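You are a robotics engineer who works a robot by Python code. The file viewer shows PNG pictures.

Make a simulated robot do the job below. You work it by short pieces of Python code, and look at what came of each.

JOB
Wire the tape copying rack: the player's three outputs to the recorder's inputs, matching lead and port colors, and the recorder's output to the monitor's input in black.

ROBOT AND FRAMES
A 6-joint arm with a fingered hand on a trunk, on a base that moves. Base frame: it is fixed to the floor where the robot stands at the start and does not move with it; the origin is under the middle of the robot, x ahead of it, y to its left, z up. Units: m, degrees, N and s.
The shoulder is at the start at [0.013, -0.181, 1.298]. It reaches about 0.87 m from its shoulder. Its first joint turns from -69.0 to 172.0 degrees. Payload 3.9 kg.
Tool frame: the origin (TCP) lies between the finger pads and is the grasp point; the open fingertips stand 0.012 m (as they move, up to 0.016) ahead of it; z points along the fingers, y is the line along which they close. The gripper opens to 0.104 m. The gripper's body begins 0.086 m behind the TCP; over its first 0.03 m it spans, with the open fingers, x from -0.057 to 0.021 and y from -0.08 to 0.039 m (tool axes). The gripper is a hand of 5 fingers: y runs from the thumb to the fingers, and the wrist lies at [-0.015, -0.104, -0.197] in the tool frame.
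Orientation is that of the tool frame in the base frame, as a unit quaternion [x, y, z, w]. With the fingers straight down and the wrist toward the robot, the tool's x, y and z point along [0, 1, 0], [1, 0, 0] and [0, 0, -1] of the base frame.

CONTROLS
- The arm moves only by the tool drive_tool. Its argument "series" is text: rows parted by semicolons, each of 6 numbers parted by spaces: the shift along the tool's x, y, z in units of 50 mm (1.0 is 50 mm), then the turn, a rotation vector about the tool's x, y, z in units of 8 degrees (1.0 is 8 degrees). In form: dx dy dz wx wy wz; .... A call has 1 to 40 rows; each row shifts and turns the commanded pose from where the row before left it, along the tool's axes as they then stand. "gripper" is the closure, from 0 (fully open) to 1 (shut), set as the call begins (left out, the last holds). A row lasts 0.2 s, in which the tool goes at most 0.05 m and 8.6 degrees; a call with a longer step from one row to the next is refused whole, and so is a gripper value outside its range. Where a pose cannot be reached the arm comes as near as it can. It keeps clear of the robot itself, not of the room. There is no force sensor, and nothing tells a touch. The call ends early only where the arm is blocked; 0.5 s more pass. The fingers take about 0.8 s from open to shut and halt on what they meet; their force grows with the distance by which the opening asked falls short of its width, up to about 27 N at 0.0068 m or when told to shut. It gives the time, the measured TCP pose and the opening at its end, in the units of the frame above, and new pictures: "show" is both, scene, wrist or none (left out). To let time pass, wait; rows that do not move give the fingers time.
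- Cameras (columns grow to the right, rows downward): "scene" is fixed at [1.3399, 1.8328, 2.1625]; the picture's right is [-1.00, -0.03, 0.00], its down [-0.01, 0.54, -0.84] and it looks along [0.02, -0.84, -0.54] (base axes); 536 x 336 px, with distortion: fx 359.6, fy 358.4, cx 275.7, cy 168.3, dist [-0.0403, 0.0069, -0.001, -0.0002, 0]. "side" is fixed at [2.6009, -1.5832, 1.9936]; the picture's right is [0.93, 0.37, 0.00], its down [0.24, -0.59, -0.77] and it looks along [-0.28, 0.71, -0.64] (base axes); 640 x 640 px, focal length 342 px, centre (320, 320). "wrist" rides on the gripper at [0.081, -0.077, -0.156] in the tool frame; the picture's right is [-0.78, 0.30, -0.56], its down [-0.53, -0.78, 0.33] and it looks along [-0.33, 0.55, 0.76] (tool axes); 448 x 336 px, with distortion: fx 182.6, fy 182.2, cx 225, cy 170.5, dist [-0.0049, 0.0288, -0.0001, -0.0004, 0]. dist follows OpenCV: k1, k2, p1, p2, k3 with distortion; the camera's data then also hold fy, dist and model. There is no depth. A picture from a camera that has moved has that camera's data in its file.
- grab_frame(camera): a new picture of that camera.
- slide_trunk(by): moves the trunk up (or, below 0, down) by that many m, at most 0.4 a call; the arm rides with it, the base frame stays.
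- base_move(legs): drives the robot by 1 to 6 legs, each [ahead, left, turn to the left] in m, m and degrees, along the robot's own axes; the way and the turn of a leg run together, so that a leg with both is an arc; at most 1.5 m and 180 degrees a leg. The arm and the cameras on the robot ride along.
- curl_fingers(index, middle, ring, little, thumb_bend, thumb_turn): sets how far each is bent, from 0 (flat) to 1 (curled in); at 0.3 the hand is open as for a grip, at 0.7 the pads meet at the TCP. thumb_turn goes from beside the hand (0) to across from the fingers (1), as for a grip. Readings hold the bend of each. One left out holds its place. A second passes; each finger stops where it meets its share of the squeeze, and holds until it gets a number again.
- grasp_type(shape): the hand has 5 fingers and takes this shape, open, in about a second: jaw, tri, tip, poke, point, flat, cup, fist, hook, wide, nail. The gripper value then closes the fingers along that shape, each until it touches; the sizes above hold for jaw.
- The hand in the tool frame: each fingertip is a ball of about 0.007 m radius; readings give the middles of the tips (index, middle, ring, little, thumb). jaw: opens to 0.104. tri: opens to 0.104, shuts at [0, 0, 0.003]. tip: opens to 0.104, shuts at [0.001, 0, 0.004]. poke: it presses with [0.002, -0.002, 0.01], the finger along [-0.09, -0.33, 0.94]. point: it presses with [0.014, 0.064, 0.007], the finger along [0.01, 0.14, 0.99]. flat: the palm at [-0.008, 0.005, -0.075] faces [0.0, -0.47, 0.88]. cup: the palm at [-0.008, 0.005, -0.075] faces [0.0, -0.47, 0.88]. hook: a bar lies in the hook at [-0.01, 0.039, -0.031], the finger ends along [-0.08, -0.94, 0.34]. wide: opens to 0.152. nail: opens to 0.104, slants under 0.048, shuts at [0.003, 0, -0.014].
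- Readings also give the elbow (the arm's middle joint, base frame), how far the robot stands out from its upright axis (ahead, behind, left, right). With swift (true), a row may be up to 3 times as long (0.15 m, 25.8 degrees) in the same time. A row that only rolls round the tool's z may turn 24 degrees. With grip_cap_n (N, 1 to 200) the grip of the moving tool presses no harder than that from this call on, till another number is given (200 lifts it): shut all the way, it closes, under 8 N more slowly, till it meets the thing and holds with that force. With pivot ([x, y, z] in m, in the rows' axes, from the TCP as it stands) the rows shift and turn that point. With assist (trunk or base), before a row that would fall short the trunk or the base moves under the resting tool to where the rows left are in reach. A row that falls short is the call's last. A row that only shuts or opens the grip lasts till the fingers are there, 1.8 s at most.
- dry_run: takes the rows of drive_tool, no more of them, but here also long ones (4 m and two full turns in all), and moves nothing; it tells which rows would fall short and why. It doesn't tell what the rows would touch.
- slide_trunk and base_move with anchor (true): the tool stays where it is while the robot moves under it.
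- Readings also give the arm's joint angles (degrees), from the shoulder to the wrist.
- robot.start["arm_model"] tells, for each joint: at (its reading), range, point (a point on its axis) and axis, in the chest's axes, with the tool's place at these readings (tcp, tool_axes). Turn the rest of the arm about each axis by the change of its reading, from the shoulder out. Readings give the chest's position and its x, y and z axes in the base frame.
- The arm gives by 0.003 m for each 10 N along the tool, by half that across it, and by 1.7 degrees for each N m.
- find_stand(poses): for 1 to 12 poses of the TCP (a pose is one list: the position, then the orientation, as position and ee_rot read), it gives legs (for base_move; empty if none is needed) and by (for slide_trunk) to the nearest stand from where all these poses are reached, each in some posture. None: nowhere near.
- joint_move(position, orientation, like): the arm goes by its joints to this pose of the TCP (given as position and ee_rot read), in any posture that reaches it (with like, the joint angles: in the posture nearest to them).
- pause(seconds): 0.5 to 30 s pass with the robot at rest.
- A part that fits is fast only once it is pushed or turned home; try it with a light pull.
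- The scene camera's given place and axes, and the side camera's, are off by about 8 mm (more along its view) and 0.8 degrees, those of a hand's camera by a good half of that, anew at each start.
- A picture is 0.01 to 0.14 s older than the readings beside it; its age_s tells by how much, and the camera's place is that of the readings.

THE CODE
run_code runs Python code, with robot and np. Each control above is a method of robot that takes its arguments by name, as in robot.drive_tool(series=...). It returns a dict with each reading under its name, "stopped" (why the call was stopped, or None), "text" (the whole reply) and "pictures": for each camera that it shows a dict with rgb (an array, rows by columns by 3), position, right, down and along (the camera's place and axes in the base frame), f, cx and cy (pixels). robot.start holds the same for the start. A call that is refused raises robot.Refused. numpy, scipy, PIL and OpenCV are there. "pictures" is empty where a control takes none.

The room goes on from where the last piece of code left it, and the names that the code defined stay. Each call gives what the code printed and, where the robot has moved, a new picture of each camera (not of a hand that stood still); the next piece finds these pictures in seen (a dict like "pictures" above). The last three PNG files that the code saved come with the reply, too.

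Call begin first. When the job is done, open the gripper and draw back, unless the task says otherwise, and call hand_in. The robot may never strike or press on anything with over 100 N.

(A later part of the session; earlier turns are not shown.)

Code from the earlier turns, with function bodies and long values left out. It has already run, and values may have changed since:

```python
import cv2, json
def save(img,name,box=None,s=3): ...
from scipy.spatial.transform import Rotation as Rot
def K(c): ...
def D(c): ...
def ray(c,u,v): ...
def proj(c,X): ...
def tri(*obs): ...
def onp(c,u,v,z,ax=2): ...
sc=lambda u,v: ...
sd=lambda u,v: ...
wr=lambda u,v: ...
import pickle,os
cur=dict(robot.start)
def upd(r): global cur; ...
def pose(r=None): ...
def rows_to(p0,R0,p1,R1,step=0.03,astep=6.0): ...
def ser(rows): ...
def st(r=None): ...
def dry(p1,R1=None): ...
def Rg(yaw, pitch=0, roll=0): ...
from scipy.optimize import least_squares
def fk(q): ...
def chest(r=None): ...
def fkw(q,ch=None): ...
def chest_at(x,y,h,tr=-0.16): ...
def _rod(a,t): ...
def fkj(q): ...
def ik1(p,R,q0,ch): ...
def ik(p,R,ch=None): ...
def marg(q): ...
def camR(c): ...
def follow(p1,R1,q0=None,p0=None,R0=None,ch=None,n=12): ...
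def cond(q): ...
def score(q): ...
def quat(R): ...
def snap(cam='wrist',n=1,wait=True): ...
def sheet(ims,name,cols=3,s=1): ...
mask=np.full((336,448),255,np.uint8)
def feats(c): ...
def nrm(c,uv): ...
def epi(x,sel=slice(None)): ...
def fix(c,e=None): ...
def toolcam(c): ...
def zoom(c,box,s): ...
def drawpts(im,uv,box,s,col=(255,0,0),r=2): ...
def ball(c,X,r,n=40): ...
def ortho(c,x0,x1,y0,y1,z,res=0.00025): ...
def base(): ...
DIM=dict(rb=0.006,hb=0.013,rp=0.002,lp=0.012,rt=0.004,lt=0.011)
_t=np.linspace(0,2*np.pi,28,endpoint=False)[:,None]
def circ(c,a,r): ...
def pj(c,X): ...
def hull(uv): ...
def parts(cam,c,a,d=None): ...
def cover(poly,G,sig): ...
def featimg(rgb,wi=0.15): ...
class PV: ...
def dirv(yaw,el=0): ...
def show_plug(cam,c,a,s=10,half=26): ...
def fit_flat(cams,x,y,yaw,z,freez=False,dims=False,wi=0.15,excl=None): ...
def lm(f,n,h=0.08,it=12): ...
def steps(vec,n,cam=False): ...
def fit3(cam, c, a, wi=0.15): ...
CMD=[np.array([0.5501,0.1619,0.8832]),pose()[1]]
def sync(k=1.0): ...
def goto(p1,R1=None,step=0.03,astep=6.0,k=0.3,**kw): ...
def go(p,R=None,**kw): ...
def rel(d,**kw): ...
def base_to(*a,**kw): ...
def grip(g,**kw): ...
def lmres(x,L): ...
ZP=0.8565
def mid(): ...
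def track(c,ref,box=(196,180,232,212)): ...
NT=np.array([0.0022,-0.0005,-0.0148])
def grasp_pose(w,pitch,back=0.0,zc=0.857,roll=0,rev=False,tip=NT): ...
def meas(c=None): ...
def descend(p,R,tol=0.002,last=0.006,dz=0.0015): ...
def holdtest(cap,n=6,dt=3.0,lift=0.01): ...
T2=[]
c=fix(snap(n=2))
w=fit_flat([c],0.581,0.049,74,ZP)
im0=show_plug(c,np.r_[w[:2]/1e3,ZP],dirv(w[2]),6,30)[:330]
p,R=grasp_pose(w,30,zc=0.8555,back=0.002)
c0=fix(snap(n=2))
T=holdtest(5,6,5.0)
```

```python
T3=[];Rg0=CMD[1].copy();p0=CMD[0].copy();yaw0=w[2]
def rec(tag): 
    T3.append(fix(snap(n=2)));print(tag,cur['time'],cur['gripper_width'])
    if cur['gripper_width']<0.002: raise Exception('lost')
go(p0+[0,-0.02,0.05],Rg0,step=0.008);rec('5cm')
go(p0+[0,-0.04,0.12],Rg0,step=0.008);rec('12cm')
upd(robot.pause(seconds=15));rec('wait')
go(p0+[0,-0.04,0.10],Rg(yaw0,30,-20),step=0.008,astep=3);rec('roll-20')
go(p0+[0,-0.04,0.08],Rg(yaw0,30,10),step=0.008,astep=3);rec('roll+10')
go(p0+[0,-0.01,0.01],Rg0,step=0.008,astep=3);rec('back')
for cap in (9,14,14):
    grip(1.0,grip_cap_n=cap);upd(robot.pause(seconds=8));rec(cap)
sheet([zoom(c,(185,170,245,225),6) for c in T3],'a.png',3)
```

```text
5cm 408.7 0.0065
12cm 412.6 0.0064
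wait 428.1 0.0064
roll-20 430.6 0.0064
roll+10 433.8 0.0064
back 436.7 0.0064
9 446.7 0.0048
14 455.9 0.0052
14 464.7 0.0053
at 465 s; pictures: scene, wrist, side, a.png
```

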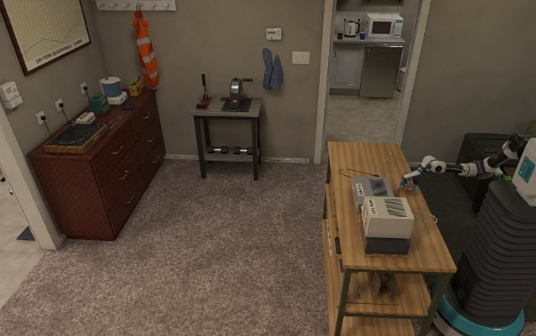

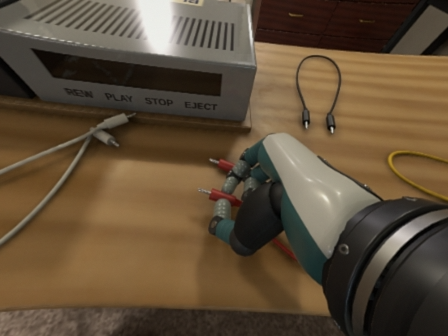

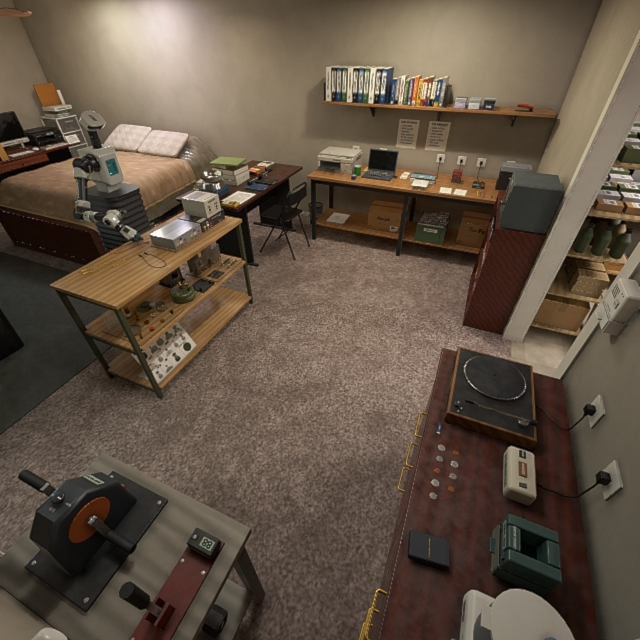

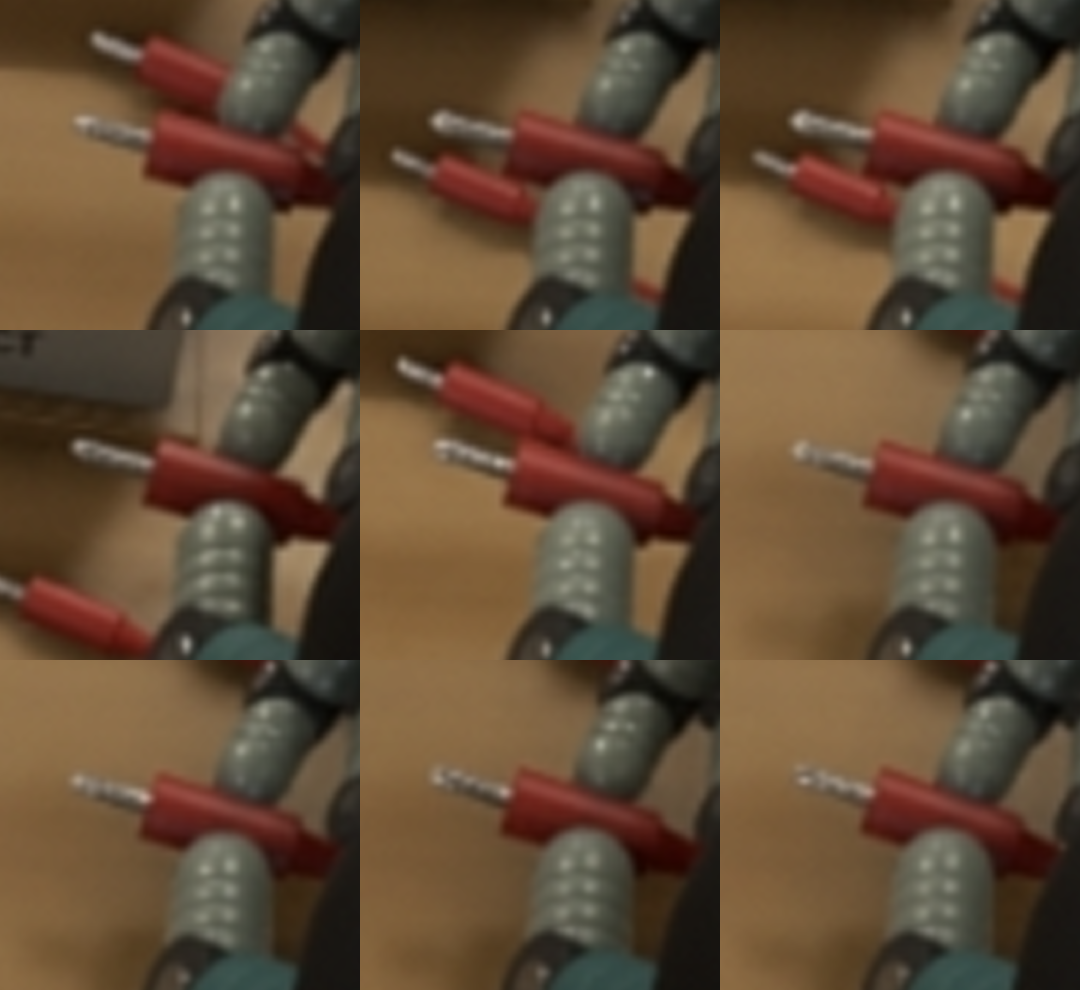

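```python
grip(1.0,grip_cap_n=5);go(p0+[0,0,-0.007],Rg0,step=0.005,k=0);grip(0.77);rel([0,0,0.03])
go([0.54,0.0,1.12],Rg(70,20,-15));print(cur['stands out'])
base_to(0.0,-0.98,0)
base_to(0.0,-0.98,90);print(cur['stands out'])
```

```text
Traceback (most recent call last):
  File "code36", line 3, in <module>
    go([0.54,0.0,1.12],Rg(70,20,-15));print(cur['stands out'])
    ~~^^^^^^^^^^^^^^^^^^^^^^^^^^^^^^^
  File "code20", line 21, in go
    if q is None: raise Exception('path fails at %.2f'%m)
                  ^^^^^^^^^^^^^^^^^^^^^^^^^^^^^^^^^^^^^^^
Exception: path fails at 0.67
at 470 s; pictures: scene, wrist, side
```

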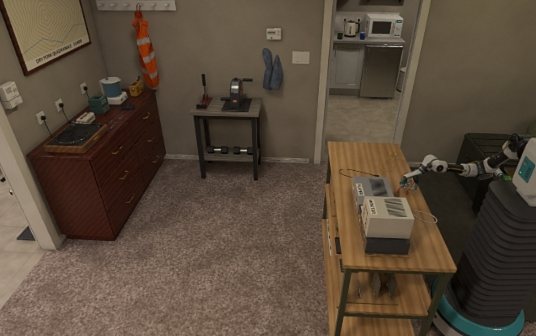

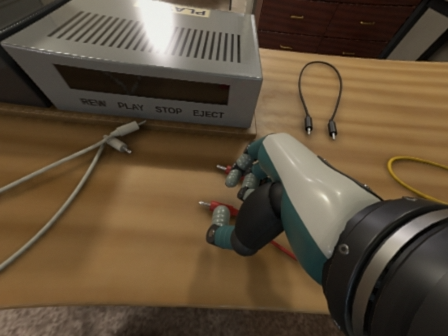

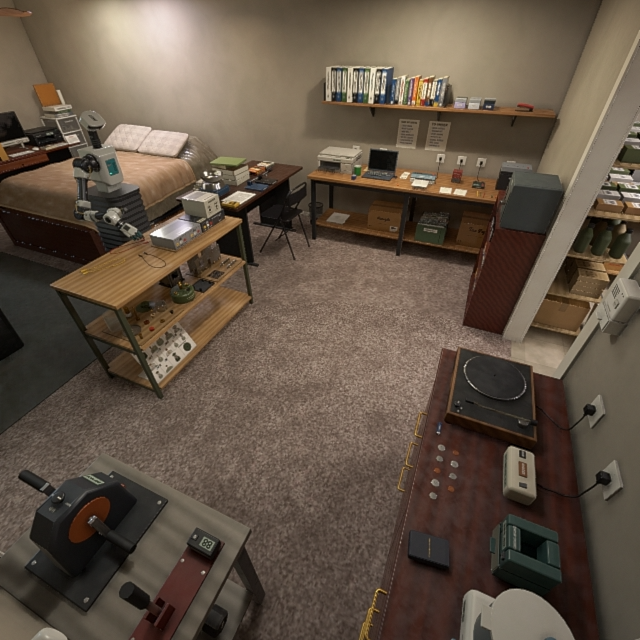

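```python
def relpose(x,y,z,yaw,pitch=0,roll=0):
    bx,by,bh=base();Rz=Rot.from_euler('z',bh,degrees=True).as_matrix()
    return np.array([bx,by,0])+Rz@np.array([x,y,z]),Rg(bh+yaw,pitch,roll)
for a in [(0.52,-0.28,1.04,60,15,0),(0.55,-0.28,1.08,60,15,0),(0.52,-0.3,1.04,45,20,0),(0.5,-0.3,1.04,20,30,0)]:
    q,m=follow(*relpose(*a));print(a,None if q is None else (q.round(),round(cond(q),3)),m)
TRAV=(0.52,-0.28,1.04,60,15,0)
go(*relpose(*TRAV));print(cur['stands out'])
base_to(0.0,-0.98)
base_to(*base()[:2],90);print(cur['stands out'])
```

```text
(0.52, -0.28, 1.04, 60, 15, 0) (array([  24.,   20.,    0.,  119.,   14., -102.,   42.]), np.float64(0.079)) 12.923336836835844
(0.55, -0.28, 1.08, 60, 15, 0) (array([  34.,   18.,    0.,  113.,   12., -106.,   39.]), np.float64(0.089)) 8.853943567202549
(0.52, -0.3, 1.04, 45, 20, 0) (array([  22.,   20.,    0.,  120.,    7., -101.,   56.]), np.float64(0.079)) 14.05081908606084
(0.5, -0.3, 1.04, 20, 30, 0) (array([  18.,    9.,    0.,  123.,  -16., -101.,   73.]), np.float64(0.086)) 14.135637662055089
[0.569, 0.297, 0.29, 0.361]
base [0.0074, -0.9977, 1.5] tcp [0.5287, -1.2659, 1.037]
base [0.0084, -0.997, 89.8] tcp [0.2842, -0.4803, 1.0374]
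[0.57, 0.3, 0.284, 0.363]
at 485 s; pictures: scene, wrist, side
```

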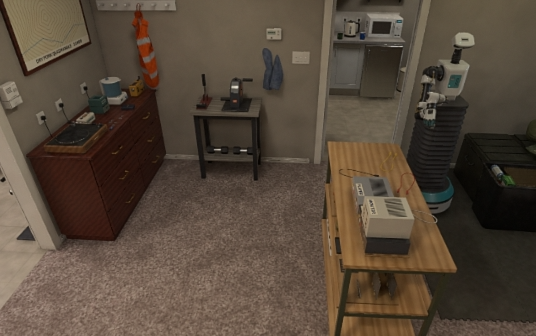

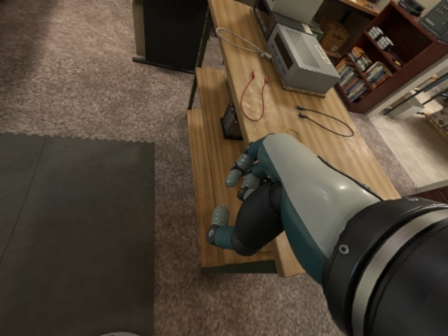

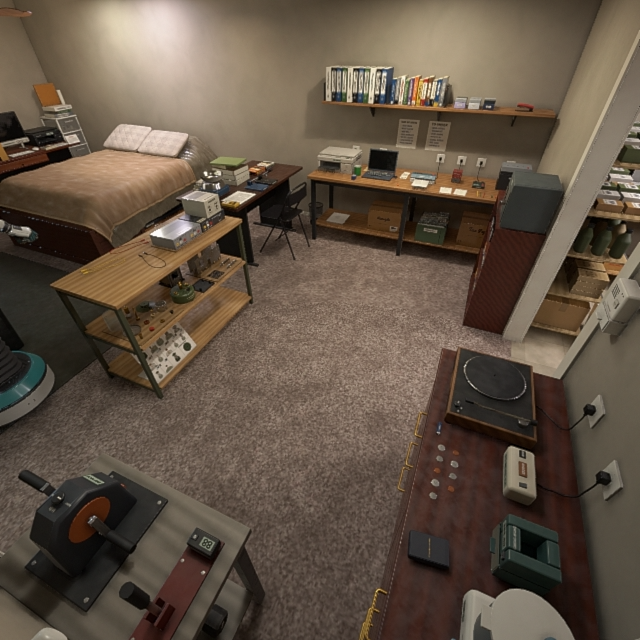

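```python
base_to(0.7,-1.0);base_to(1.32,-0.97);base_to(1.55,-0.55);base_to(*base()[:2],180);base_to(1.55,-0.25)
go([1.03,0.16,0.95],Rg(185,45));st()
c=fix(snap(n=3));V=[c];save(c['rgb'],'a.png',None,2.5)
```

```text
base [0.6976, -0.9949, 90.1] tcp [0.9774, -0.4794, 1.0352]
base [1.2995, -0.975, 89.7] tcp [1.5806, -0.4561, 1.0354]
base [1.5501, -0.5512, 90.2] tcp [1.8306, -0.035, 1.0339]
base [1.5489, -0.5555, -178.8] tcp [1.027, -0.2839, 1.0358]
base [1.5487, -0.2502, -179.0] tcp [1.0281, 0.021, 1.0347]
!! pose error [-0.0005 -0.0024  0.0055] chest axes: [[-0.9996, -0.0208, -0.0179], [0.0208, -0.9998, 0.0027], [-0.018, 0.0023, 0.9998]]
t 510.6 p [1.0295 0.1576 0.9555] x [-0.705 -0.062  0.707] z [-0.704 -0.06  -0.708] w 0.0237 q [5.8, 19.5, 0.0, 106.6, -20.3, -71.8, 106.9]
at 511 s; pictures: scene, wrist, side, a.png
```

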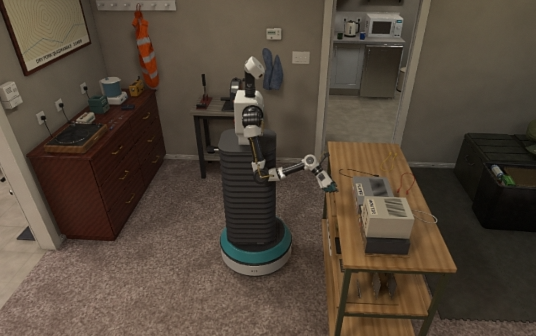

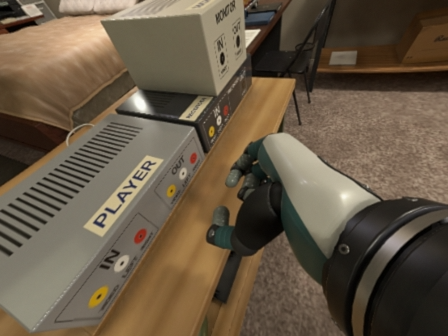

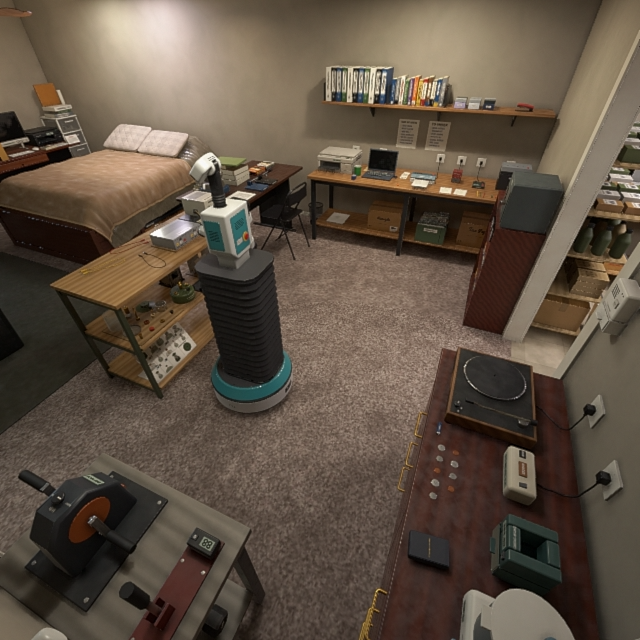

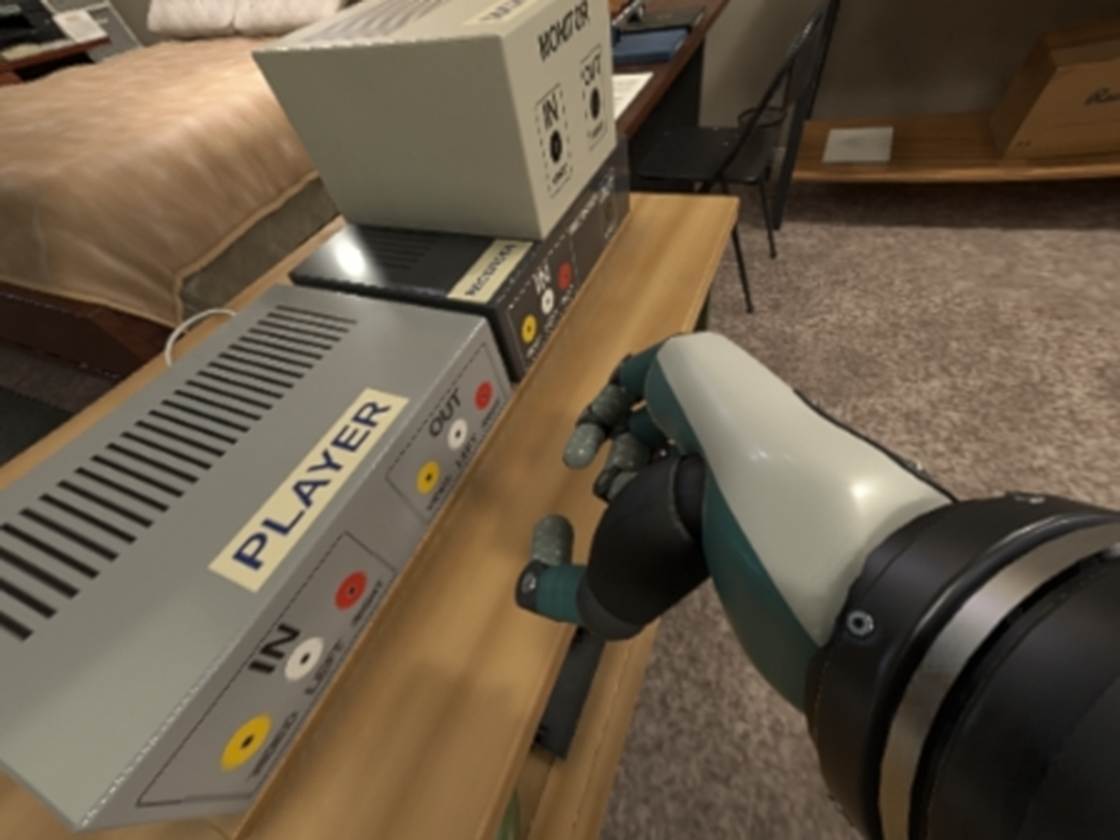

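```python
PV_=[c]
def tryview(p,R,n=3):
    q,m=follow(p,R)
    if q is None or cond(q)<0.04 or m<4: print('skip',p,m);return
    go(p,R);PV_.append(fix(snap(n=n)));print(len(PV_)-1,cur['position'],cur['joint angles'])
tryview([1.0,0.22,0.92],Rg(180,60))
tryview([1.0,0.24,0.93],Rg(195,70,-20))
tryview([0.99,0.22,0.91],Rg(180,35,-20))
go([1.03,0.2,0.96],Rg(185,50));base_to(1.5,-0.08)
tryview([1.0,0.36,0.92],Rg(180,60))
tryview([1.0,0.40,0.93],Rg(200,70,-20))
tryview([1.0,0.40,1.02],Rg(185,65,-10))
go([1.02,0.36,0.98],Rg(185,55));base_to(1.5,0.1)
tryview([1.0,0.52,0.92],Rg(180,60))
tryview([1.0,0.56,0.93],Rg(200,70,-20))
tryview([1.0,0.52,1.02],Rg(195,70,-20))
sheet([c['rgb'] for c in PV_[1:]],'a.png',3)
```

```text
1 [1.0007, 0.2185, 0.9224] [4.2, 24.5, 0.0, 88.7, -30.9, -47.9, 134.3]
skip [1.0, 0.24, 0.93] 0.8333333333333333
2 [0.9905, 0.2199, 0.9106] [16.4, 15.6, 0.0, 78.0, -45.3, -62.6, 108.3]
base [1.5014, -0.0775, -178.8] tcp [0.9839, 0.371, 0.9613]
3 [0.9988, 0.3614, 0.92] [-4.9, 23.3, 0.0, 99.2, -33.9, -51.5, 136.5]
skip [1.0, 0.4, 0.93] 0.75
4 [1.0013, 0.4012, 1.0197] [-10.7, 42.5, 0.0, 107.2, -30.6, -51.2, 144.0]
base [1.5017, 0.1007, -178.9] tcp [1.0197, 0.537, 0.9788]
5 [1.0002, 0.5186, 0.921] [-4.7, 19.8, 0.0, 100.5, -36.2, -52.5, 135.0]
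skip [1.0, 0.56, 0.93] 0.75
6 [0.9988, 0.5199, 1.0196] [-14.3, 39.4, 0.0, 104.1, -53.3, -36.3, 155.4]
at 531 s; pictures: scene, wrist, side, a.png
```

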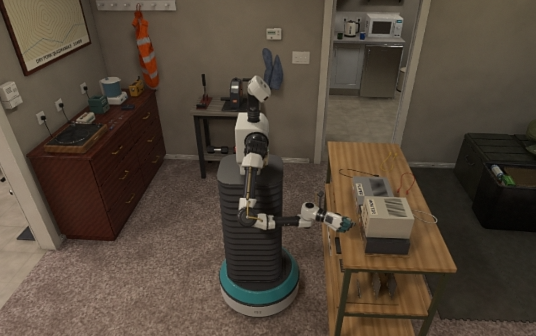

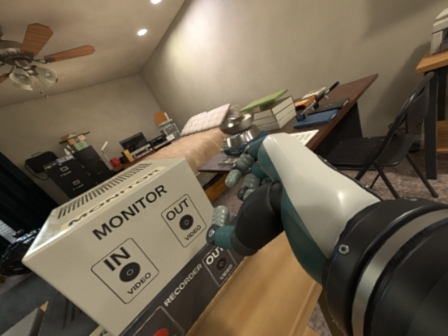

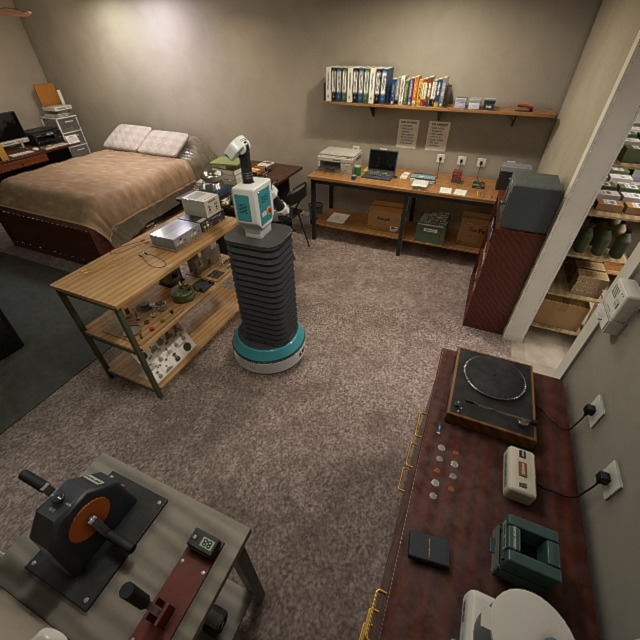

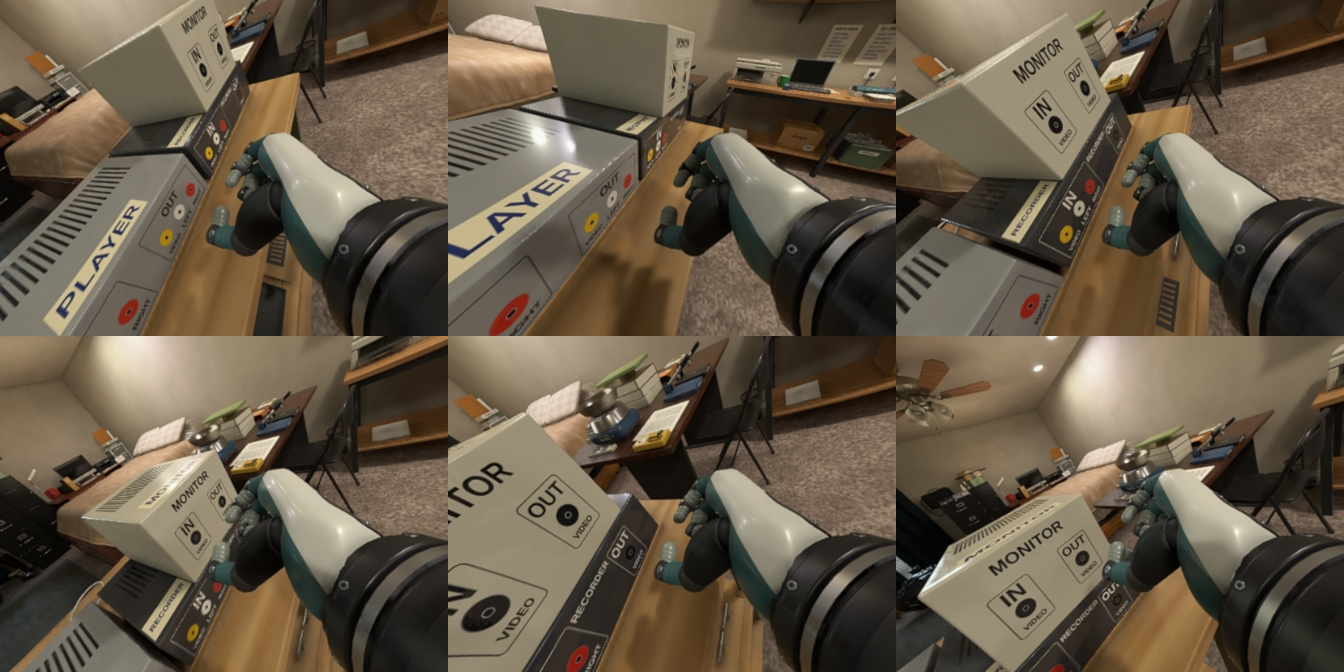

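```python
pickle.dump(PV_,open('pv.pkl','wb'))
o={'PY':[(0,171.2,190.6),(1,167,238),(2,143,222)],'PW':[(0,183,173.5),(1,179,212),(2,165,199)],'PR':[(0,193.4,158),(1,190,190),(2,179,183),(3,135,305)],
'RY':[(0,211.5,131),(1,209,153),(3,170,235),(4,193,297)],'RW':[(0,219,120),(1,216,139),(3,183,209),(4,205,272)],'RR':[(0,226,110),(1,222,126),(3,194,187),(5,130,322)],
'MI':[(0,222.4,58.6),(3,159,125),(4,196,202),(5,40,275),(6,129.5,271.5)],'MO':[(3,189,89),(5,118,179),(6,186,222)],'RO':[(5,182,218),(6,222,264),(3,219,141)]}
PORT={}
for k,v in o.items():
    X,e=tri(*[(PV_[i],u,vv) for i,u,vv in v]);PORT[k]=X;print(k,X,e)
def warp3(c,O,ex,ey,w,h,res):
    a,b=np.meshgrid(np.arange(-w/2,w/2,res),np.arange(h/2,-h/2,-res));X=O+a.ravel()[:,None]*ex+b.ravel()[:,None]*ey
    uv=pj(c,X).astype(np.float32)
    return cv2.remap(c['rgb'],uv[:,0].reshape(a.shape),uv[:,1].reshape(a.shape),cv2.INTER_CUBIC)
EY=np.array([0.022,1,0]);EZ=np.array([0,0,1.])
sheet([warp3(PV_[i],PORT[k],EY,EZ,0.12,0.07,0.0002)[:350,:600] for i,k in((1,'PW'),(3,'RW'),(5,'MI'),(5,'RO'))],'a.png',2)
```

```text
PY [0.9217 0.1788 0.8918] [0.0002, 0.0005, 0.0003]
PW [0.9267 0.2127 0.8964] [0.0003, 0.0005, 0.0006]
PR [0.9257 0.2495 0.8934] [0.0011, 0.0013, 0.0019, 0.0004]
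RY [0.9315 0.3215 0.8977] [0.001, 0.0003, 0.0006, 0.0004]
RW [0.9324 0.3562 0.8982] [0.0007, 0.0005, 0.0011, 0.001]
RR [0.9312 0.3947 0.8959] [0.0012, 0.0007, 0.0013, 0.001]
MI [0.9317 0.4156 0.9918] [0.0008, 0.0007, 0.0015, 0.0014, 0.0007]
MO [0.9331 0.4956 0.9915] [0.0015, 0.0017, 0.0004]
RO [0.9223 0.5099 0.8804] [0.0018, 0.001, 0.0023]
at 531 s; pictures: a.png
```

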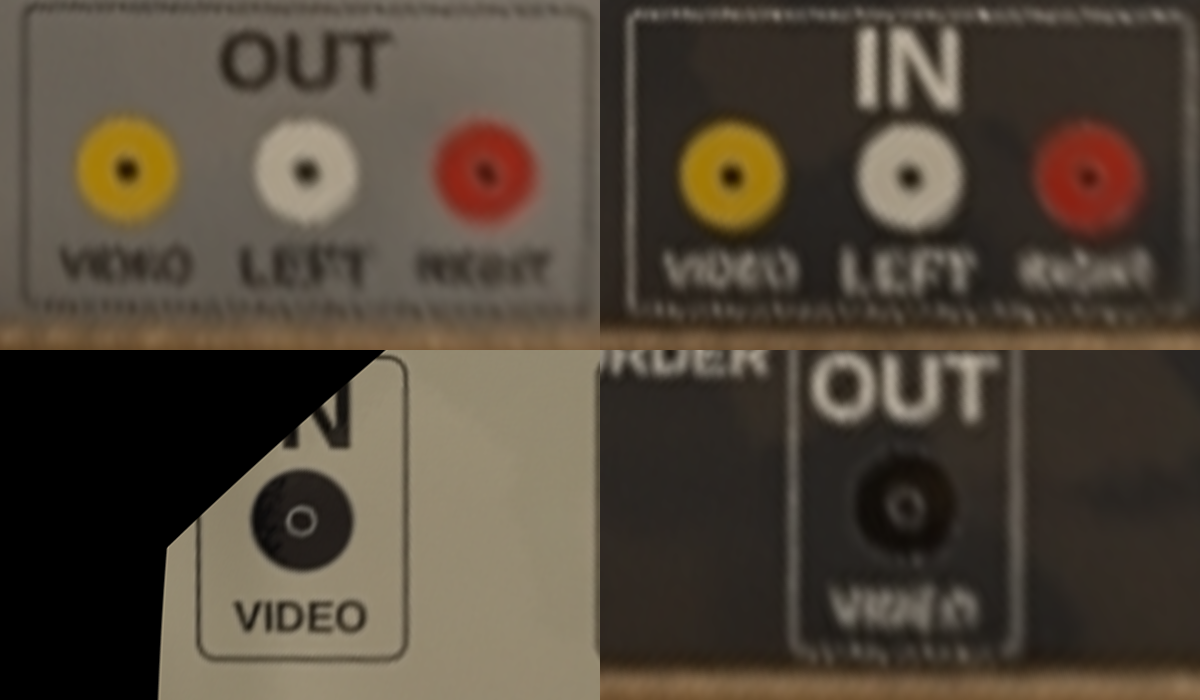

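```python
RD=0.01025;NYAW=-1.3
def fit_disc(cam,X,excl=None,nyaw=None,rd=None,wi=0.5,freer=False,pre=True):
    n=dirv(NYAW if nyaw is None else nyaw);ey=np.cross(EZ,n);X=np.array(X,float);r0=rd or RD
    d=X-cam['position'];d/=np.linalg.norm(d);e1=np.cross(d,EZ);e1/=np.linalg.norm(e1);e2=np.cross(d,e1)
    ex=mask if excl is None else excl;FI=featimg(cam['rgb'],wi)
    def poly(X,r): return hull(pj(cam,X+r*(np.cos(_t)*ey+np.sin(_t)*EZ)))
    for sig,pad in (((1.8,4.0),) if pre else ())+((1.0,2.5),(0.7,1.8)):
        P0=poly(X,r0);lo=np.maximum(np.floor(P0.min(0)-5).astype(int),0);hi=np.minimum(np.ceil(P0.max(0)+5).astype(int),[447,335])
        a,b=np.meshgrid(np.arange(lo[0],hi[0]+1),np.arange(lo[1],hi[1]+1));G=np.c_[a.ravel(),b.ravel()].astype(float)
        ok=(cover(P0,G,1)[1]<pad)&(ex[G[:,1].astype(int),G[:,0].astype(int)]>0);G=G[ok];Fv=FI[G[:,1].astype(int),G[:,0].astype(int)]
        g=(G-G.mean(0))/20
        def res(w):
            Y=X+(w[0]*e1+w[1]*e2)/1e3;r=r0+(w[2]/1e3 if freer else 0)
            a=cover(poly(Y,r),G,sig)[0];h=cover(poly(Y,0.0024),G,sig)[0]
            A=np.c_[a,h,np.ones(len(a)),g];return (A@np.linalg.lstsq(A,Fv,rcond=None)[0]-Fv).ravel()
        w=lm(res,3 if freer else 2);X=X+(w[0]*e1+w[1]*e2)/1e3
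        if freer:r0+=w[2]/1e3
    return (X,r0) if freer else X
OBS={}
PORT['RO']=np.array([0.9335,0.503,0.896])
o['RO']=[(5,182,218),(6,222,264)]
for k,v in o.items():
    for i,u,vv in v:
        oo,d=ray(PV_[i],u,vv);X=oo+d*np.linalg.norm(PORT[k]-oo)
        try: Y,r=fit_disc(PV_[i],X,freer=True)
        except Exception as e: print(k,i,e);continue
        OBS[k,i]=(pj(PV_[i],Y)[0],r/np.linalg.norm(Y-oo));print(k,i,(pj(PV_[i],Y)[0]-[u,vv]).round(1),round(r*1e3,2),end=' | ')
    print()
```

```text
PY 0 [-0.1 -0.1] 9.47 | PY 1 [-0.9 -0.9] 9.21 | PY 2 [ 0.4 -0.1] 9.46 | 
PW 0 [-0.3 -0.3] 10.3 | PW 1 [ 0.2 -0.7] 10.26 | PW 2 [-1.1 -0.5] 10.27 | 
PR 0 [-0.4 -0.2] 9.23 | PR 1 [ 0.2 -0.6] 9.62 | PR 2 [ 0.2 -2.4] 9.42 | PR 3 [-1.   0.2] 9.69 | 
RY 0 [-0.5  0.2] 11.6 | RY 1 [-0.1 -0. ] 10.96 | RY 3 [ 0.  -1.2] 8.82 | RY 4 [-0.4 -0.9] 9.18 | 
RW 0 [-0.4  0.1] 10.32 | RW 1 [ 0.  -0.8] 10.64 | RW 3 [-0. -1.] 10.74 | RW 4 [ 1.  -1.4] 10.73 | 
RR 0 [-0.5  0.1] 10.51 | RR 1 [ 0.5 -0.8] 9.72 | RR 3 [-0.1 -1. ] 9.82 | RR 5 [0.  0.7] 9.64 | 
MI 0 [-0.5 -0.4] 8.78 | MI 3 [ 0.5 -0.5] 9.75 | MI 4 [-0.5 -0.9] 9.81 | MI 5 [0.2 0.6] 10.12 | MI 6 [0.2 0. ] 10.0 | 
MO 3 [-0.4 -1.2] 9.62 | MO 5 [ 1.5 -0.3] 9.99 | MO 6 [ 0.  -0.2] 9.99 | 
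RO 5 [ 0.1 -2.1] 9.49 | RO 6 [-1.1 -0.5] 9.25 |
at 531 s; pictures: none, as the robot has not moved
```

```python
names=list(o.keys());nv=len(PV_)
def adj(c,e):
    d=dict(c);d['position']=c['position']+e[:3];d['right'],d['down'],d['along']=(Rot.from_rotvec(e[3:]).as_matrix()@camR(c)).T;return d
def f(x):
    Xs=x[:27].reshape(9,3);E=x[27:].reshape(nv,6);cs=[adj(c,e) for c,e in zip(PV_,E)]
    r=[(pj(cs[i],Xs[names.index(k)])[0]-uv)/0.15 for (k,i),(uv,_) in OBS.items()]
    return np.r_[np.concatenate(r),(E/np.array([7e-4]*3+[1.5e-3]*3)).ravel(),(Xs[8,2]-Xs[4,2])/3e-4]
s3=least_squares(f,np.r_[np.concatenate([PORT[k] for k in names]),np.zeros(nv*6)],loss='soft_l1',x_scale=1e-3)
for k,X in zip(names,s3.x[:27].reshape(9,3)): PORT[k]=X.copy();print(k,X*1e3)
print(s3.x[27:].reshape(nv,6)*1e3);print((f(s3.x)[:2*len(OBS)]*0.15).round(2))
cs=[adj(c,e) for c,e in zip(PV_,s3.x[27:].reshape(nv,6))]
print([round(1e3*a*np.linalg.norm(PORT[k]-cs[i]['position']),2) for (k,i),(uv,a) in OBS.items()])
```

```text
PY [924.4443 177.2263 895.9895]
PW [925.6733 213.2063 896.0202]
PR [926.7539 248.9819 896.175 ]
RY [928.7482 322.9718 895.8067]
RW [929.9703 359.0565 896.0014]
RR [931.2805 394.7926 896.259 ]
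MI [931.4506 416.0676 992.0261]
MO [934.0059 495.7703 992.2422]
RO [934.1535 505.8371 896.0213]
[[ 0.0646 -0.0385 -0.1245 -0.0374 -0.5197  0.0821]
 [ 0.0116 -0.8745 -0.1127  0.1856 -0.1181  1.195 ]
 [ 0.0964  0.4734 -0.0079  0.1134 -0.0668 -0.2605]
 [-0.1611 -0.0919  0.5521 -0.7819  0.4338 -0.4733]
 [ 0.0383  0.4567  0.2822  0.2972  0.2649 -0.4181]
 [ 0.0697  0.0228 -0.5574 -0.8788 -0.0503 -0.3048]
 [-0.124  -0.1232 -0.0174  1.319   0.082   0.3543]]
[-0.1   0.    0.07  0.05  0.02 -0.04  0.02 -0.02 -0.01  0.02 -0.01  0.
  0.08  0.02  0.02  0.01  0.    0.04 -0.07 -0.04  0.09  0.08 -0.26 -0.06
  0.04  0.01 -0.   -0.01  0.01 -0.04 -0.01  0.02  0.01 -0.01 -0.01  0.01
 -0.02 -0.07  0.05 -0.03  0.04  0.17 -0.04 -0.03 -0.08  0.03 -0.03 -0.08
  0.02 -0.04  0.01  0.02  0.02  0.05  0.01  0.02  0.03 -0.06 -0.1   0.04
 -0.01  0.15  0.06 -0.14]
[np.float64(9.31), np.float64(9.03), np.float64(9.22), np.float64(10.33), np.float64(10.31), np.float64(10.31), np.float64(9.16), np.float64(9.54), np.float64(9.31), np.float64(9.6), np.float64(11.7), np.float64(11.1), np.float64(8.96), np.float64(9.29), np.float64(10.43), np.float64(10.8), np.float64(10.92), np.float64(10.86), np.float64(10.5), np.float64(9.73), np.float64(9.82), np.float64(9.61), np.float64(8.79), np.float64(9.77), np.float64(9.82), np.float64(10.12), np.float64(10.0), np.float64(9.6), np.float64(9.93), np.float64(9.95), np.float64(9.49), np.float64(9.25)]
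at 531 s; pictures: none, as the robot has not moved
```

```python
NYAW=-1.7;RD=0.010;IY=178.3
go([1.03,0.48,1.0],Rg(200,45));base_to(1.5,-0.5);base_to(1.37,-0.5)
def look(x,y,yaw,z=None,pitch=40,h=0.04,b=0.02,roll=0):
    z=z or ZP;R=Rg(yaw,pitch,roll);p=np.array([x,y,z+h])-dirv(yaw)*b-R@NT
    go(p,R);return fix(snap(n=2))
c=look(0.734,-0.135,170,pitch=45);st()
for wi in (0.15,0.5,1.0): print(fit_flat([c],0.734,-0.135,170,ZP,wi=wi)[:3],fit_flat([c],0.738,-0.095,170,ZP,wi=wi)[:3])
w=fit_flat([c],0.734,-0.135,170,ZP,wi=0.5)
sheet([ortho(c,0.68,0.80,-0.17,-0.07,ZP,0.0002)[:500,:600],show_plug(c,np.r_[w[:2]/1e3,ZP],dirv(w[2]),10,30)[:500,:600]],'a.png',2)
```

```text
base [1.4969, -0.4939, -179.2] tcp [1.0271, -0.1113, 1.0002]
base [1.3683, -0.498, -179.1] tcp [0.8988, -0.119, 0.9992]
t 541.7 p [ 0.7453 -0.137   0.8841] x [-0.696  0.121  0.708] z [-0.698  0.119 -0.706] w 0.0237 q [27.1, 2.7, 0.0, 64.9, -48.0, -63.5, 127.6]
[ 729.8693 -135.0073  167.9731] [737.2148 -97.0291 164.2563]
[ 729.9628 -134.6959  168.5158] [736.9344 -97.9652 161.4526]
[ 730.0651 -134.1522  169.5518] [736.5682 -99.2929 157.7535]
at 542 s; pictures: scene, wrist, side, a.png
```

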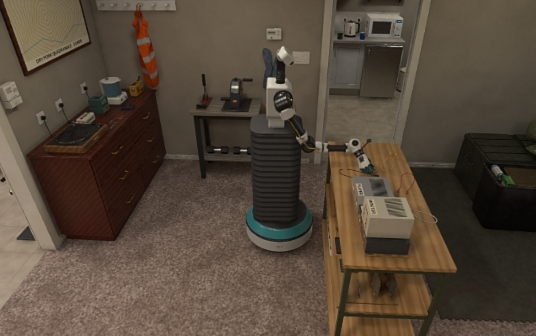

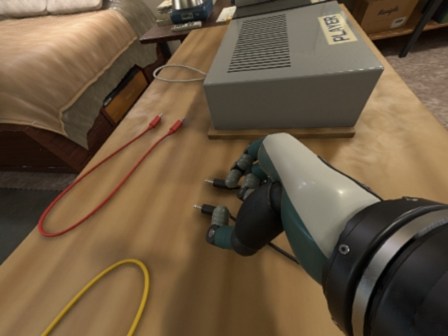

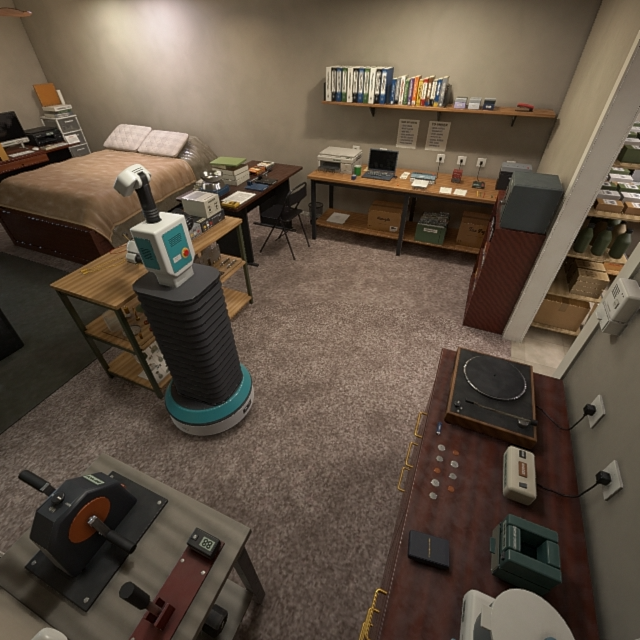

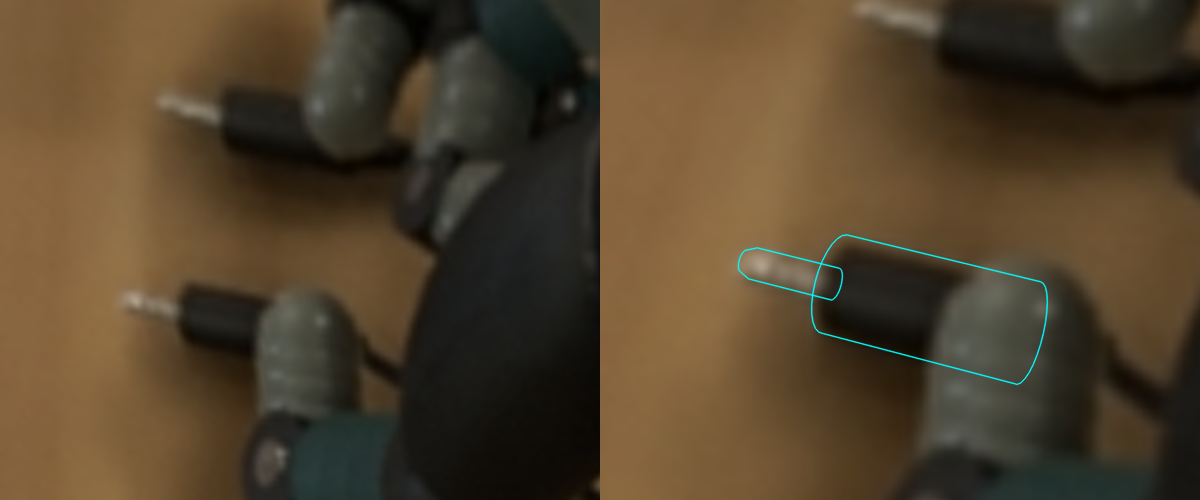

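```python
mask=np.full((336,448),255,np.uint8)
cv2.fillPoly(mask,[np.array([[222,186],[226,170],[245,145],[262,130],[300,128],[385,190],[448,190],[448,336],[335,336],[300,270],[275,245],[245,260],[225,252],[204,240],[205,226],[211,220],[211,209],[218,202],[228,203],[234,212],[237,200],[235,189],[227,189]])],0)
DIM.update(rb=0.0058,hb=0.0125,lp=0.0135);ZP=0.856
c=look(0.731,-0.135,169,pitch=45,h=0.03,b=0.04)
w=fit_flat([c],0.731,-0.135,169,ZP,wi=0.5);print(w[:3]);im0=show_plug(c,np.r_[w[:2]/1e3,ZP],dirv(w[2]),6,30)[:330]
def pick(w,pitch,back=0.002,z=None,side=0.0,op=0.78,rev=False,roll=0,press=0.0005):
    z=z or ZP
    if cur['shape']!='nail': upd(robot.grasp_type(shape='nail'))
    grip(op,grip_cap_n=5)
    p,R=grasp_pose(w,pitch,zc=z+0.001+0.0018*min(pitch/30,1.3)-press,back=back,rev=rev,roll=roll);p=p+R[:,1]*side
    go(p+[0,0,0.02],R);e=descend(p,R,last=0.007,tol=0.0025,dz=0.002);tz=(meas()[0]+R@NT)[2];print('tip z above axis',round(tz-z,4))
    return fix(snap(n=2)),tz-z
c0,h=pick(w,45,side=-0.001)
sheet([im0,zoom(c0,(185,170,245,225),6)],'a.png',2,1.5)
```

```text
[ 730.5827 -136.0172  167.494 ]
contact, err 0.0038 above goal 0.0088
tip z above axis 0.0116
at 547 s; pictures: scene, wrist, side, a.png
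```

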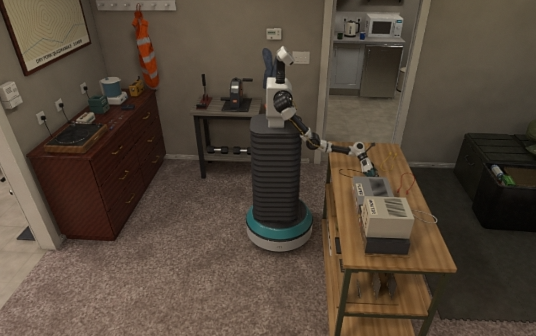

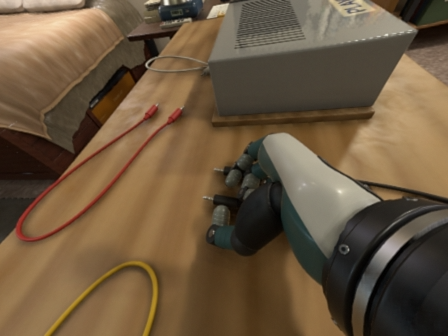

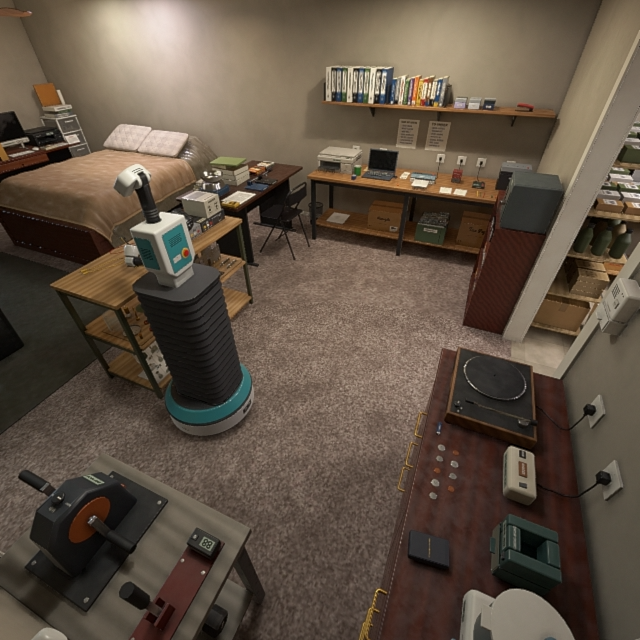

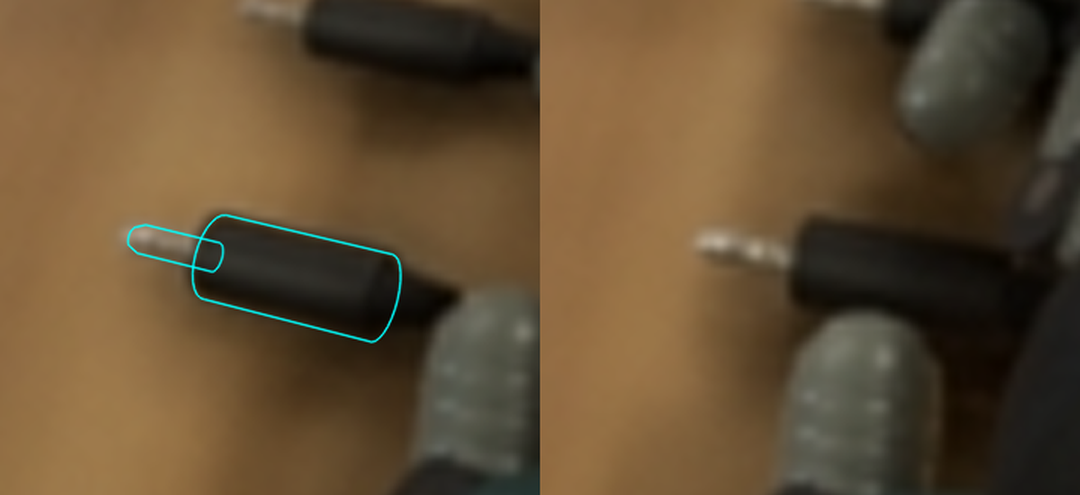

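```python
print(np.degrees(Rot.from_matrix(CMD[1].T@meas()[1]).as_rotvec()),cur['fingertips'])
rel([0,0,0.012])
c0,h=pick(w,36,side=-0.001);print(np.degrees(Rot.from_matrix(CMD[1].T@meas()[1]).as_rotvec()),cur['fingertips'])
if h>0.0035:
    rel([0,0,0.01]);c0,h=pick(w,30,side=-0.001);print(np.degrees(Rot.from_matrix(CMD[1].T@meas()[1]).as_rotvec()),cur['fingertips'])
save(zoom(c0,(185,160,265,230),8),'a.png',None,1)
```

```text
[-0.7206 -0.7246  0.0317] [[0.0018, 0.0191, -0.0137], [-0.0089, -0.0033, -0.047], [-0.0251, -0.0071, -0.0551], [-0.036, -0.0077, -0.0624], [0.0013, -0.0208, -0.0151]]
contact, err 0.0034 above goal 0.0064
tip z above axis 0.0091
[-0.2904 -0.0599  0.1362] [[0.0025, 0.0196, -0.014], [-0.0092, -0.0043, -0.0474], [-0.0251, -0.0071, -0.0551], [-0.0376, -0.0079, -0.0619], [0.0013, -0.0208, -0.0151]]
down, err 0.0001
tip z above axis 0.0024
[ 0.0112 -0.0234 -0.2733] [[0.0025, 0.0196, -0.014], [-0.0092, -0.0043, -0.0474], [-0.0251, -0.0071, -0.0551], [-0.0361, -0.0083, -0.0622], [0.0032, -0.0192, -0.0154]]
at 559 s; pictures: scene, wrist, side, a.png
```

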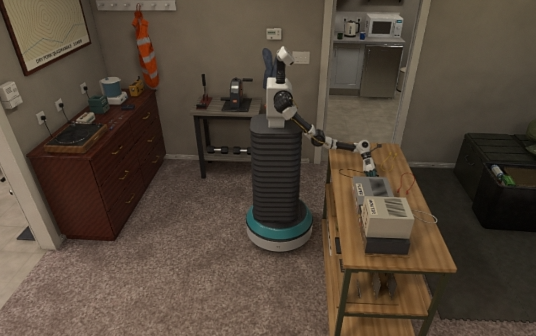

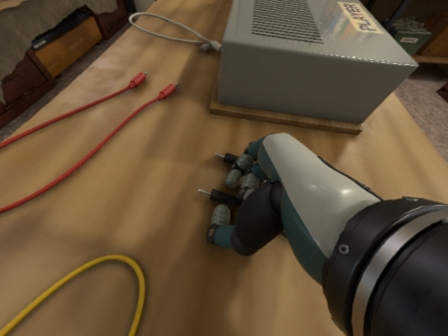

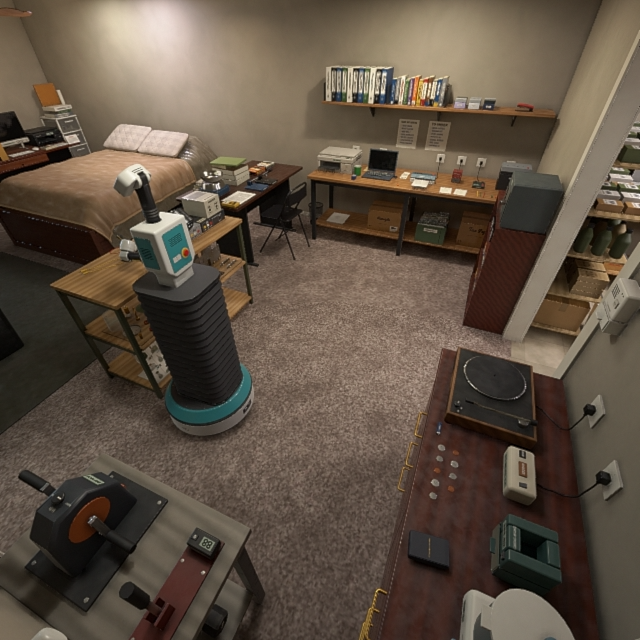

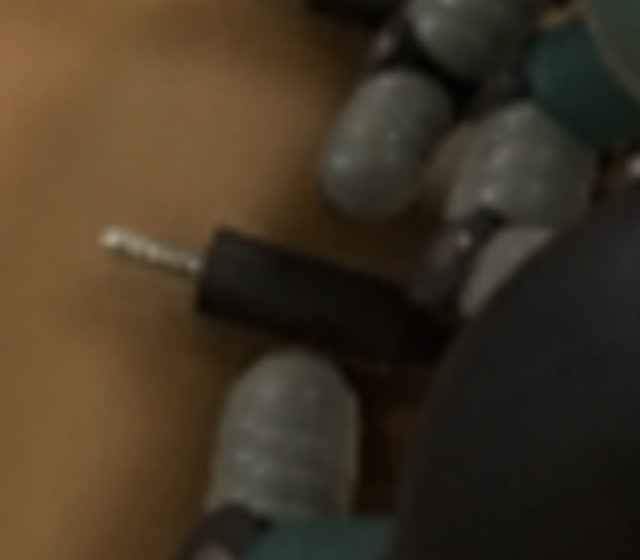

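```python
rel([0,0,-0.001]);T=holdtest(5,2,2.0)
sheet([zoom(c,(185,170,245,225),6) for c in T],'a.png',3)
for p in ([0.82,-0.17,1.15],[0.82,-0.17,1.3],[0.8,-0.17,1.5]):
  for a in ((180,60,0),(200,70,-20),(220,60,-30),(240,50,-40),(200,100,0),(240,80,-30)):
    q,m=follow(p,Rg(*a),n=20);print(p,a,None if q is None else (q.round(),round(cond(q),3)),round(m,2))
```

```text
561.3 0.0077 [0.0047, 0.0088, -0.0137] [0.0032, -0.0135, -0.016]
562.8 0.0064; 564.8 0.0064; [0.0027, 0.0086, -0.0127] [0.0032, -0.0131, -0.0149] [0.75, 0.97, 0.99, 1.0, 0.5, 1.0]
[0.82, -0.17, 1.15] (180, 60, 0) (array([ 28.,   2.,   0., 117., -36., -86.,  95.]), np.float64(0.113)) 24.91
[0.82, -0.17, 1.15] (200, 70, -20) (array([  9.,  20.,   0., 122., -22., -52.,  98.]), np.float64(0.089)) 22.19
[0.82, -0.17, 1.15] (220, 60, -30) (array([  3.,  40.,   0., 122.,  -4., -40.,  92.]), np.float64(0.056)) 22.14
[0.82, -0.17, 1.15] (240, 50, -40) (array([ -2.,  55.,   0., 116.,   5., -20.,  86.]), np.float64(0.027)) 26.03
[0.82, -0.17, 1.15] (200, 100, 0) (array([  2.,  24.,   0., 111., -43., -29., 158.]), np.float64(0.047)) 14.21
[0.82, -0.17, 1.15] (240, 80, -30) None 1.0
[0.82, -0.17, 1.3] (180, 60, 0) (array([  54.,    2.,    0.,  112.,  -37., -103.,   82.]), np.float64(0.117)) 12.37
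[0.82, -0.17, 1.3] (200, 70, -20) (array([ 35.,  21.,   0., 127.,  -9., -79.,  82.]), np.float64(0.076)) 16.91
[0.82, -0.17, 1.3] (220, 60, -30) (array([ 27.,  46.,   0., 128.,  16., -64.,  83.]), np.float64(0.048)) 16.1
[0.82, -0.17, 1.3] (240, 50, -40) (array([ 14.,  71.,   0., 123.,  28., -34.,  84.]), np.float64(0.014)) 19.63
[0.82, -0.17, 1.3] (200, 100, 0) (array([ 22.,  26.,   0., 125., -14., -55., 127.]), np.float64(0.077)) 18.72
[0.82, -0.17, 1.3] (240, 80, -30) (array([  7.,  74.,   0., 113.,  46.,  -1.,  91.]), np.float64(0.012)) 26.38
[0.8, -0.17, 1.5] (180, 60, 0) (array([  89.,    1.,    0.,   83.,  -38., -107.,   77.]), np.float64(0.141)) 8.16
[0.8, -0.17, 1.5] (200, 70, -20) (array([ 75.,  12.,   0., 105., -10., -94.,  65.]), np.float64(0.117)) 21.17
[0.8, -0.17, 1.5] (220, 60, -30) (array([ 75.,  24.,   0., 106.,  16., -92.,  55.]), np.float64(0.103)) 22.12
[0.8, -0.17, 1.5] (240, 50, -40) (array([ 74.,  34.,   0., 104.,  39., -84.,  43.]), np.float64(0.099)) 26.04
[0.8, -0.17, 1.5] (200, 100, 0) (array([ 63.,  17.,   0., 113.,  -4., -79., 104.]), np.float64(0.107)) 26.09
[0.8, -0.17, 1.5] (240, 80, -30) (array([ 63.,  48.,   0., 101.,  68., -57.,  60.]), np.float64(0.091)) 26.39
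at 567 s; pictures: scene, wrist, side, a.png
```

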